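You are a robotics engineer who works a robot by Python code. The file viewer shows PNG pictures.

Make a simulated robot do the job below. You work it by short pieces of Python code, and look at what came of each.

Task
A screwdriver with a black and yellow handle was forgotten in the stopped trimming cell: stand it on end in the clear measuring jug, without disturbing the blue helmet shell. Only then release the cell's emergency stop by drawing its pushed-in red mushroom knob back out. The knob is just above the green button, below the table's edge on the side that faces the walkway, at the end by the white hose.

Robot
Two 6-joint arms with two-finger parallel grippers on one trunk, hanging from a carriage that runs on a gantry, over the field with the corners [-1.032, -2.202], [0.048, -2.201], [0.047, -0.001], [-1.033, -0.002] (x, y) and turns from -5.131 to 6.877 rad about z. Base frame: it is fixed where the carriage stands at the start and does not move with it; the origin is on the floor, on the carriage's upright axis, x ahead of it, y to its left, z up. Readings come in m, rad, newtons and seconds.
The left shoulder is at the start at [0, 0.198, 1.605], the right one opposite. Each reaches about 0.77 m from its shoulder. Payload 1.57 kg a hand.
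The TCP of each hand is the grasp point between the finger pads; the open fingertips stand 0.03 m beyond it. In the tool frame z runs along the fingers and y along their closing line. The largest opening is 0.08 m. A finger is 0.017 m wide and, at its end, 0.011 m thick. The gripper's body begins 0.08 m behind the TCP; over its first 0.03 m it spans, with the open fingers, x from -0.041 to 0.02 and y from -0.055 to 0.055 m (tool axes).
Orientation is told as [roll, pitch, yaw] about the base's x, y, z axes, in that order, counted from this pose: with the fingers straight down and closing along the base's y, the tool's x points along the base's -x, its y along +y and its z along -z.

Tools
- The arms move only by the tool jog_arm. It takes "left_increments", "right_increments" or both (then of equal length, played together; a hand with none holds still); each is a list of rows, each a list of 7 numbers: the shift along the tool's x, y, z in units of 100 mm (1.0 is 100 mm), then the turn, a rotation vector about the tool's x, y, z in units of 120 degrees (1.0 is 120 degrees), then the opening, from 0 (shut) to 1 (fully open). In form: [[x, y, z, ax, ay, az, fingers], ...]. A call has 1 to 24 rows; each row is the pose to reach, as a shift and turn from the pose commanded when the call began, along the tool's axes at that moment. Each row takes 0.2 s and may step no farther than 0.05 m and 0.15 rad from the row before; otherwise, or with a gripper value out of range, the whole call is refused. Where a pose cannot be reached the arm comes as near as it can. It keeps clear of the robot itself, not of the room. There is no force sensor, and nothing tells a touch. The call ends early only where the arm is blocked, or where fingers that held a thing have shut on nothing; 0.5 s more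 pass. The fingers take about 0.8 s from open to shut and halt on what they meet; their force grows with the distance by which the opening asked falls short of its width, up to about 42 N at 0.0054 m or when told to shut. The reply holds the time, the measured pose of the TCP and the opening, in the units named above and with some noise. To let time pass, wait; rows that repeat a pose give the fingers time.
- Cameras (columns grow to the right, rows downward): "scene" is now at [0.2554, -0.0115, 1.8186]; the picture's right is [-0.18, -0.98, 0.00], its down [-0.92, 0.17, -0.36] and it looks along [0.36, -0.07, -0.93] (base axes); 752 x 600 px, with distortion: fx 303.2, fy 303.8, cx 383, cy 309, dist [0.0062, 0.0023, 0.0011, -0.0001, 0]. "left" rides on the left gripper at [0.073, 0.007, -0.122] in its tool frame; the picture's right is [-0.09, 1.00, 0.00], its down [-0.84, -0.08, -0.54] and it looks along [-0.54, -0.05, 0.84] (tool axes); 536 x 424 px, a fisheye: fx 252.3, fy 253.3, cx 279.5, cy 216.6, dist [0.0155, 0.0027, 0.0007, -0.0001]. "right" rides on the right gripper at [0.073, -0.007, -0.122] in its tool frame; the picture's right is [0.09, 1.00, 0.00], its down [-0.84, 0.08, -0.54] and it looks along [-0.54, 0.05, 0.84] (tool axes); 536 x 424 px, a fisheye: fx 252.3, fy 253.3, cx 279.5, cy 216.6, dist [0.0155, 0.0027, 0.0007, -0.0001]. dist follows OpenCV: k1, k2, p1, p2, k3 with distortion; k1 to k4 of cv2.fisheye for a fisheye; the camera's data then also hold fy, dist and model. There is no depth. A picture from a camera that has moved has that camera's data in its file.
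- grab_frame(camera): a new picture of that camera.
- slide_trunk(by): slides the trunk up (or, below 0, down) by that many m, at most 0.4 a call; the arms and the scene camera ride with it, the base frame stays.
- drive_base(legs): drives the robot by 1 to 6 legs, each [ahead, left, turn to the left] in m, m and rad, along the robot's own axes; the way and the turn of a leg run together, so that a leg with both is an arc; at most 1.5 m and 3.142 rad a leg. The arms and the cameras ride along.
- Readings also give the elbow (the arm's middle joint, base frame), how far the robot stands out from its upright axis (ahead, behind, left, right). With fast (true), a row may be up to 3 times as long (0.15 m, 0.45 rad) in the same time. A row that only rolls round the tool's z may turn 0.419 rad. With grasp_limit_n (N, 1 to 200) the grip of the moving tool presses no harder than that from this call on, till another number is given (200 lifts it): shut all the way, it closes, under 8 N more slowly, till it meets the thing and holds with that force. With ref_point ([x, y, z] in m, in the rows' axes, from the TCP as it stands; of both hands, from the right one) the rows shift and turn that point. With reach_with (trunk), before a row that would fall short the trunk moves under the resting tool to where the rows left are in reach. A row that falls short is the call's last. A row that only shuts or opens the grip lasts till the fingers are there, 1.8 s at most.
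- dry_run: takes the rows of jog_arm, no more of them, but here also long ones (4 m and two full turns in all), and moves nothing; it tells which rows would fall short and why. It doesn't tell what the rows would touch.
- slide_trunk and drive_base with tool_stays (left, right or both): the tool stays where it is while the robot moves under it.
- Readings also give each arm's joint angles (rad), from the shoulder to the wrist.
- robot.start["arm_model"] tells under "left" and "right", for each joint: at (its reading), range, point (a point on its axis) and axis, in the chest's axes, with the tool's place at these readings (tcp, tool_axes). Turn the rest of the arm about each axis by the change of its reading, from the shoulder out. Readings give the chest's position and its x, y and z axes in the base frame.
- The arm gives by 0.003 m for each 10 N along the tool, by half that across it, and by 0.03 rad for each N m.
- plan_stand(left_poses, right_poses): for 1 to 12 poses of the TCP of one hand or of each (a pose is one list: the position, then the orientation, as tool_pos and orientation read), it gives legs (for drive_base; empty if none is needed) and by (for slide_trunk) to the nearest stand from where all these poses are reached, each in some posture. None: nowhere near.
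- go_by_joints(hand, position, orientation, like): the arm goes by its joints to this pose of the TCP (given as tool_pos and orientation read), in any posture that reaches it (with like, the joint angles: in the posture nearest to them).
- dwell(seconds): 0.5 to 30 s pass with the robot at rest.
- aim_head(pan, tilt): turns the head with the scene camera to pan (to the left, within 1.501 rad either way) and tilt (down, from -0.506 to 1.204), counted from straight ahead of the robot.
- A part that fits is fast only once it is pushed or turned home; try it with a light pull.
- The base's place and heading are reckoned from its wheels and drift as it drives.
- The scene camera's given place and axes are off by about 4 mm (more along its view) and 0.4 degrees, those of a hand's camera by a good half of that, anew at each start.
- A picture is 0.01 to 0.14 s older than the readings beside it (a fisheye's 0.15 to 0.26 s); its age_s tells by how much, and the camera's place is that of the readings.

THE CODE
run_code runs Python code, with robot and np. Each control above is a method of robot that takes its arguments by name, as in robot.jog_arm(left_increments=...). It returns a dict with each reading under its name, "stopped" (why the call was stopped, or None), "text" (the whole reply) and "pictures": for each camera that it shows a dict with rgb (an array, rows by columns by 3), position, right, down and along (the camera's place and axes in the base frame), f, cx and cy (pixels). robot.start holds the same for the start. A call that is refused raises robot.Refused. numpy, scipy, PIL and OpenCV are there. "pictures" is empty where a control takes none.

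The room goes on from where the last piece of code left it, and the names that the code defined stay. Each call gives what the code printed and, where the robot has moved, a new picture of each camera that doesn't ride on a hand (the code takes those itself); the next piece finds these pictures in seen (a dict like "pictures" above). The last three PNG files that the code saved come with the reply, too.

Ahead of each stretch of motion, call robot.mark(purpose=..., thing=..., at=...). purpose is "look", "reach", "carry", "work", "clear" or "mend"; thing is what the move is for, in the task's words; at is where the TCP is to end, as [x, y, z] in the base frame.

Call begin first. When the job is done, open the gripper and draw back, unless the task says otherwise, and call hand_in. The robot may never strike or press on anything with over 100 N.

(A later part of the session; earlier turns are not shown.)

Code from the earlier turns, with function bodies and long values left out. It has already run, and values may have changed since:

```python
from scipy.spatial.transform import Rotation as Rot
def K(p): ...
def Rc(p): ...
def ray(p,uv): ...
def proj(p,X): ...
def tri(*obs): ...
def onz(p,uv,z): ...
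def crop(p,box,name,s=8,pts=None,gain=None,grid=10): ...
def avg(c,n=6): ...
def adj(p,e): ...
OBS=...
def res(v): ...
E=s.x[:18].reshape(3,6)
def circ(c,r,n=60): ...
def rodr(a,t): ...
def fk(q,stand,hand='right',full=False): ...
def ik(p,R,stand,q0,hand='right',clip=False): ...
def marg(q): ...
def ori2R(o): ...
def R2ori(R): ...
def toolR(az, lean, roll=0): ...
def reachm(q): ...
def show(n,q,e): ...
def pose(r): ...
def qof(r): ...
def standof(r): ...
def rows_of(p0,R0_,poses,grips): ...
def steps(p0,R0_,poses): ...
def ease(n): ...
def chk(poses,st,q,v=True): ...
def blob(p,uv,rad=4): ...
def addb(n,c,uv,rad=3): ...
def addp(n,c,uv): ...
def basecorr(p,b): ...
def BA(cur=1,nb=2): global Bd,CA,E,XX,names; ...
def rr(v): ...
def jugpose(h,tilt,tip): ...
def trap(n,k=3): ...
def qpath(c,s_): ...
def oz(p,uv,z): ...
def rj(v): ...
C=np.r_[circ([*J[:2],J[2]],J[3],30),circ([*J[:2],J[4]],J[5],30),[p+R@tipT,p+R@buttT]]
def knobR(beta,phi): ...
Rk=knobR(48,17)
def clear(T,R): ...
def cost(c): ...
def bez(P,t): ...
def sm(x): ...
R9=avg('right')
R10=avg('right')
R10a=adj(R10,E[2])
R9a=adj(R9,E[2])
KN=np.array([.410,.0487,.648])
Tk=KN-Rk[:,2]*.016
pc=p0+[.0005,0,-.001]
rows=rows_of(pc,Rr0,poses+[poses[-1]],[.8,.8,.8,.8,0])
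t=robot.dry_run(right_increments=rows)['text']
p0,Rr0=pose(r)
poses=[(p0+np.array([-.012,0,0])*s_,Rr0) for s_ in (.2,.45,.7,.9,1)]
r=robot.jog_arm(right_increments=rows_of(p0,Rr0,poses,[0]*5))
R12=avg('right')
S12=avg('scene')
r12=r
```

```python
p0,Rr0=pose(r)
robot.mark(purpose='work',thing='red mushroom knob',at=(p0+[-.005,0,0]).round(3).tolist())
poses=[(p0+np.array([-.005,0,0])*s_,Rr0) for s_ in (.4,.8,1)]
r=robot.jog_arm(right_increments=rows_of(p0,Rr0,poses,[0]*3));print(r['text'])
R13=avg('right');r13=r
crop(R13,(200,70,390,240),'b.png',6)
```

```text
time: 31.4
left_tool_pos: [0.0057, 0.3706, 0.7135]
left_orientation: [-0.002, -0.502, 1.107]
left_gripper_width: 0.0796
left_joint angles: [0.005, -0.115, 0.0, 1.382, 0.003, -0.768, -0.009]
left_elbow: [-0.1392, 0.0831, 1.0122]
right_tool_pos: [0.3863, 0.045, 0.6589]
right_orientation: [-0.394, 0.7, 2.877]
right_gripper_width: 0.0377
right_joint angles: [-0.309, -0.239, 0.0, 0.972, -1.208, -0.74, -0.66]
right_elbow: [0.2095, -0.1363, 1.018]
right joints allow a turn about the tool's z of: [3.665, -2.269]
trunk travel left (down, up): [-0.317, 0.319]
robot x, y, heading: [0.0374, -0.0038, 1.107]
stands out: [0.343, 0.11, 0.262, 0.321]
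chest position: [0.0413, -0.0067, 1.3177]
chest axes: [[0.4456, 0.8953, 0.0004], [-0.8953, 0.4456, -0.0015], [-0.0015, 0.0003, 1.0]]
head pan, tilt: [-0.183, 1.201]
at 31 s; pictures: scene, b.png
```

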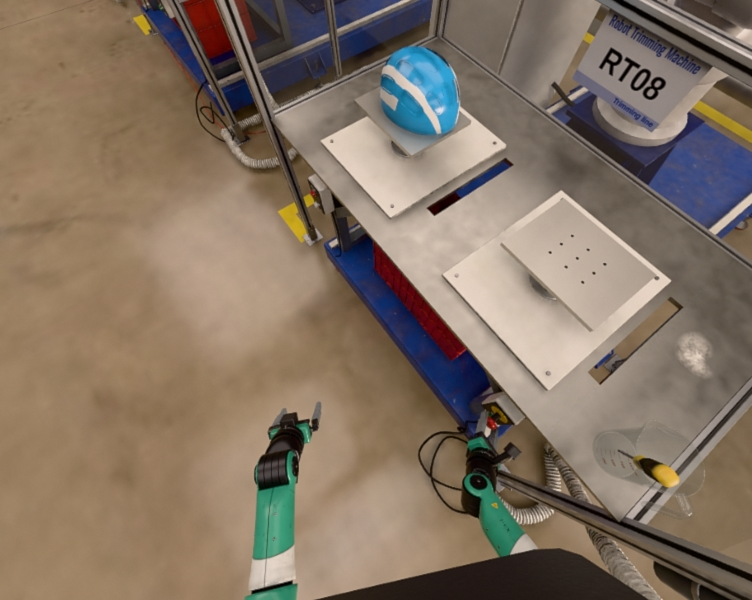

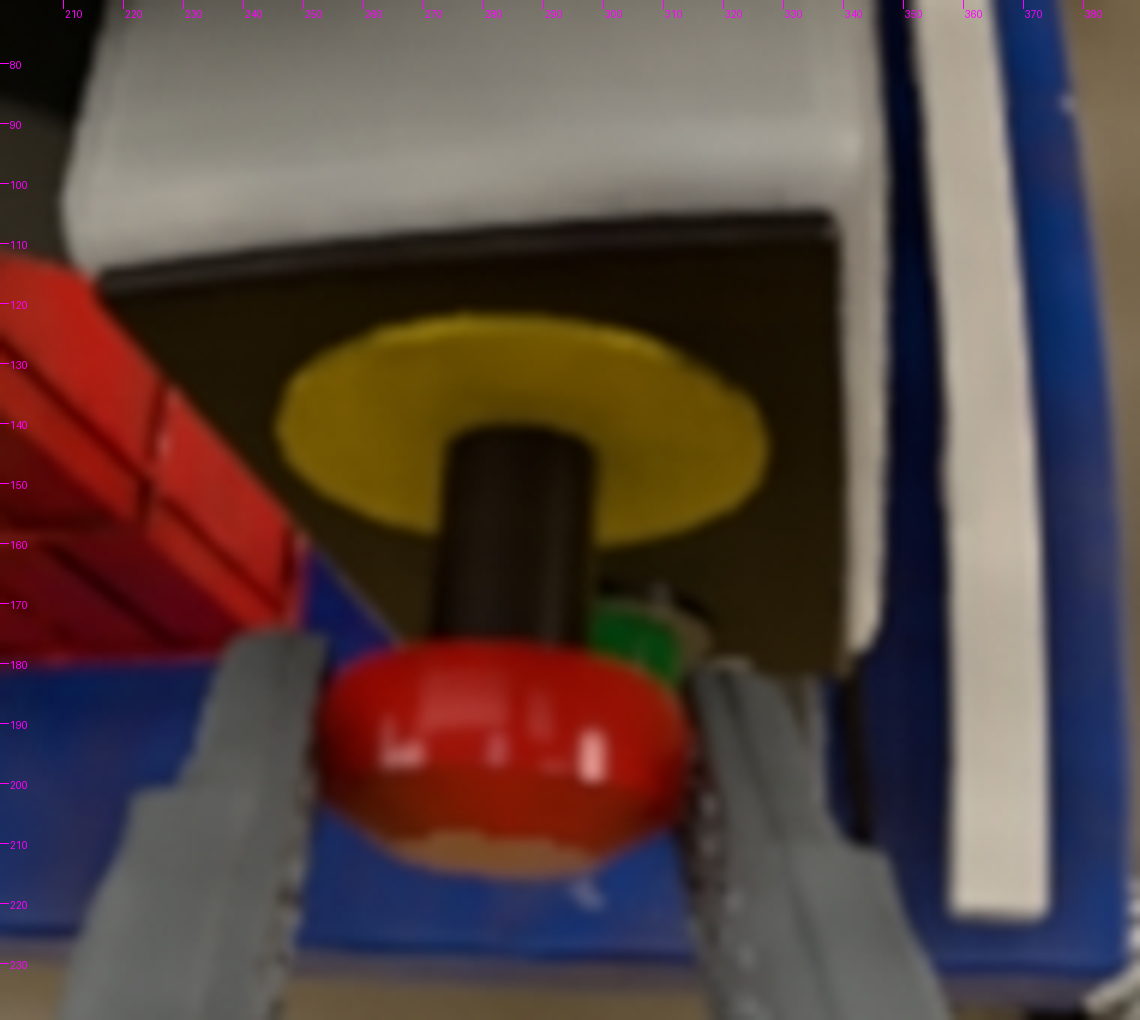

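```python
p0,Rr0=pose(r);p0=p0+[-.005,0,0];st=standof(r12);q=qof(r)
Re=knobR(72,19);pe=np.array([.275,.055,.70])
dv=Rot.from_matrix(Re@Rr0.T).as_rotvec()
poses=[(p0,Rr0)];ok=True
kc=KN+[-.012,0,0]
FP2=np.array([[x,y,z] for x in(-.009,.009) for y in(-.04,.04) for z in(-.02,0,.015,.03)])
for s_ in trap(8):
    T=p0+(pe-p0)*s_;R=Rot.from_rotvec(dv*s_).as_matrix()@Rr0;poses.append((T,R))
    q,e=ik(T,R,st,q);d_=np.linalg.norm(T+FP2@R.T-kc,axis=1).min()-.021;show(f'{T.round(3)} {d_:.3f}',q,e);ok&=marg(q).min()>.04 and e<1e-3 and d_>.012
rows=rows_of(p0,Rr0,poses,[.75]+[1]*8);t=robot.dry_run(right_increments=rows)['text'];print(t,ok)
if ok and 'short' not in t:
    robot.mark(purpose='clear',thing='red mushroom knob',at=pe.tolist())
    r=robot.jog_arm(right_increments=rows);print(r['text'])
    R14=avg('right');S14=avg('scene')
    crop(R14,(0,0,536,424),'a.png',2,grid=50)
    crop(S14,(450,370,560,480),'b.png',8)
    crop(S14,(580,400,720,530),'c.png',6,pts=proj(adj(S14,E[0]),C[:60]))
```

```text
[0.377 0.045 0.661] 0.019 [-0.35 -0.26  1.01 -1.15 -0.77 -0.68] e 0.0 wrist 0.19 reach 0.038 min 0.19
    [0.366 0.046 0.665] 0.017 [-0.39 -0.3   1.11 -1.05 -0.78 -0.77] e 0.0 wrist 0.18 reach 0.049 min 0.18
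    [0.348 0.048 0.672] 0.021 [-0.44 -0.35  1.24 -0.9  -0.8  -0.87] e 0.0 wrist 0.16 reach 0.065 min 0.16
    [0.328 0.05  0.679] 0.035 [-0.5  -0.4   1.37 -0.77 -0.83 -0.96] e 0.0 wrist 0.13 reach 0.081 min 0.13
    [0.308 0.052 0.687] 0.053 [-0.55 -0.44  1.47 -0.65 -0.86 -1.02] e 0.0 wrist 0.1 reach 0.096 min 0.1
    [0.291 0.054 0.694] 0.071 [-0.58 -0.47  1.55 -0.55 -0.88 -1.07] e 0.0 wrist 0.08 reach 0.109 min 0.08
    [0.28  0.055 0.698] 0.083 [-0.61 -0.49  1.6  -0.49 -0.89 -1.1 ] e 0.0 wrist 0.07 reach 0.116 min 0.07
    [0.275 0.055 0.7  ] 0.088 [-0.62 -0.49  1.61 -0.47 -0.9  -1.11] e 0.0 wrist 0.06 reach 0.119 min 0.06
every row is in reach True
time: 34.2
left_tool_pos: [0.0027, 0.3699, 0.7138]
left_orientation: [-0.001, -0.502, 1.107]
left_gripper_width: 0.0796
left_joint angles: [0.005, -0.115, 0.0, 1.382, 0.003, -0.766, -0.009]
left_elbow: [-0.1392, 0.0831, 1.0122]
right_tool_pos: [0.2774, 0.0533, 0.6993]
right_orientation: [-0.349, 0.288, 3.042]
right_gripper_width: 0.0797
right_joint angles: [-0.578, -0.504, 0.0, 1.618, -0.454, -0.869, -1.152]
right_elbow: [0.232, -0.2148, 1.0342]
right joints allow a turn about the tool's z of: [4.189, -1.745]
trunk travel left (down, up): [-0.317, 0.319]
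robot x, y, heading: [0.0373, -0.0038, 1.107]
stands out: [0.343, 0.171, 0.263, 0.331]
chest position: [0.0398, -0.0067, 1.3178]
chest axes: [[0.4455, 0.8953, -0.0001], [-0.8953, 0.4455, 0.0], [0.0, 0.0, 1.0]]
head pan, tilt: [-0.183, 1.201]
at 34 s; pictures: scene, a.png, b.png, c.png
```

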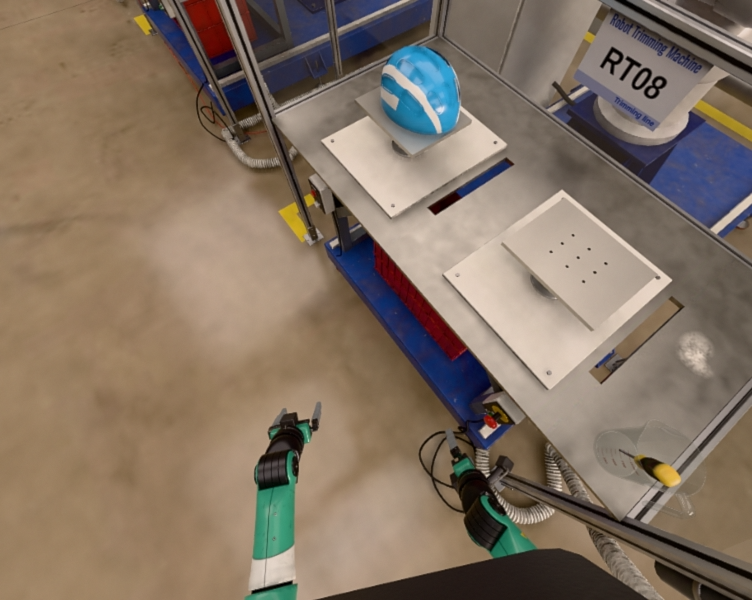

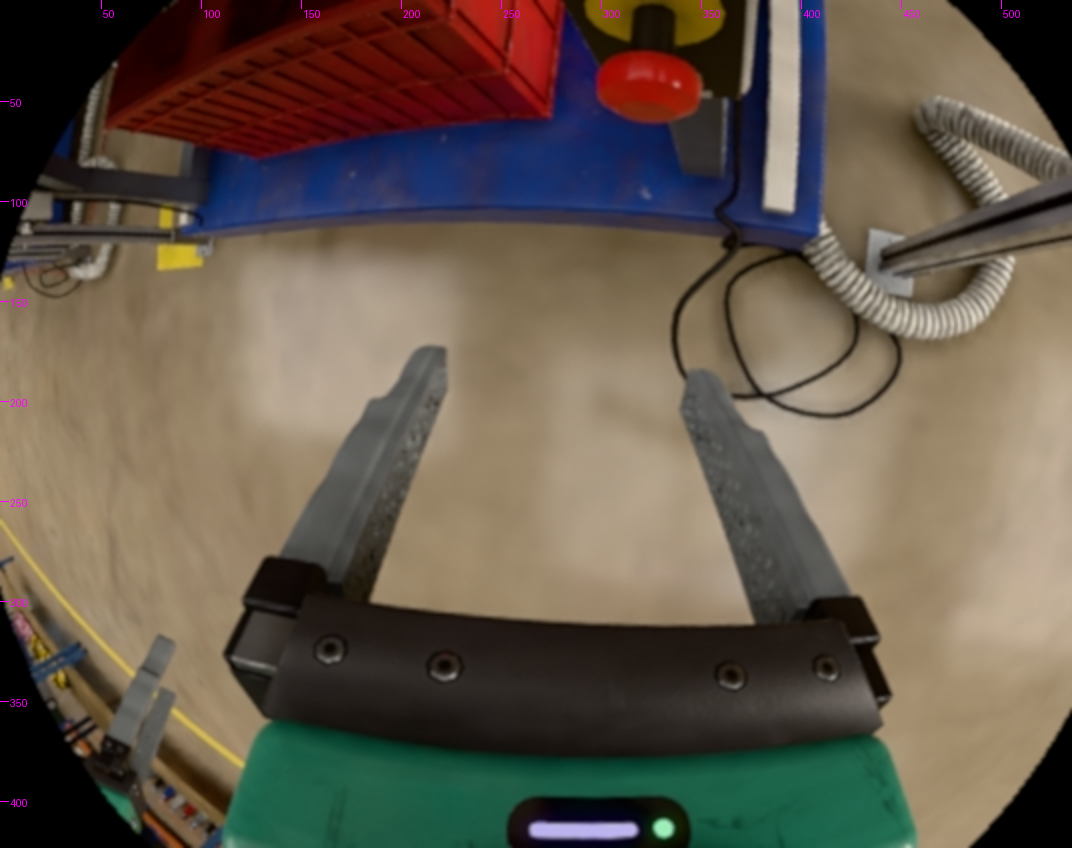

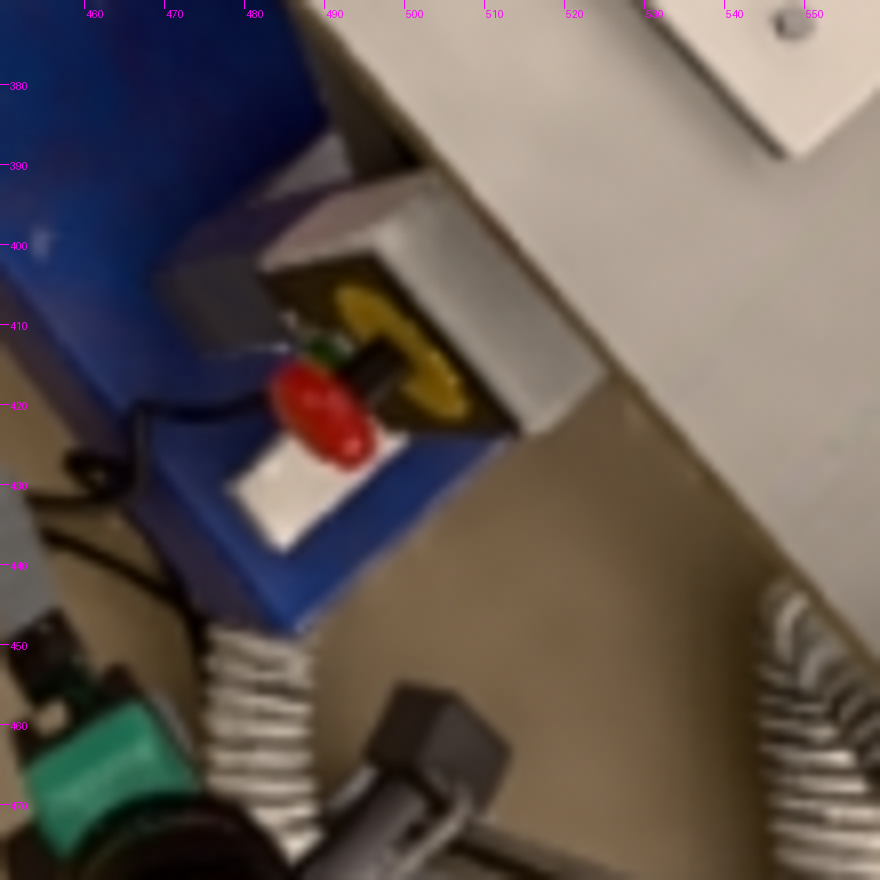

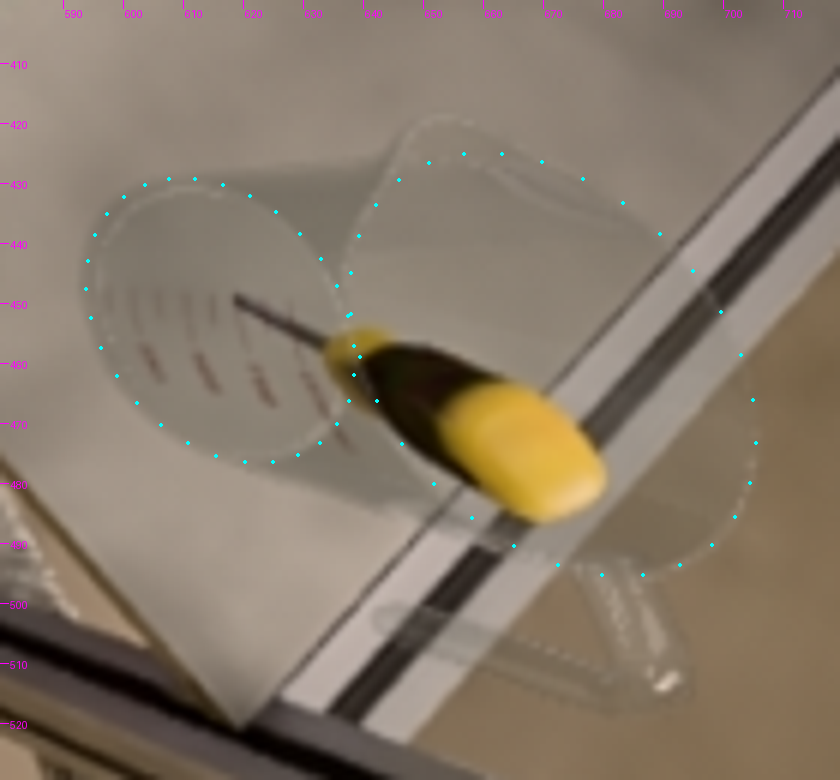

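Request:
hand_in()

```text
Handed in.
```

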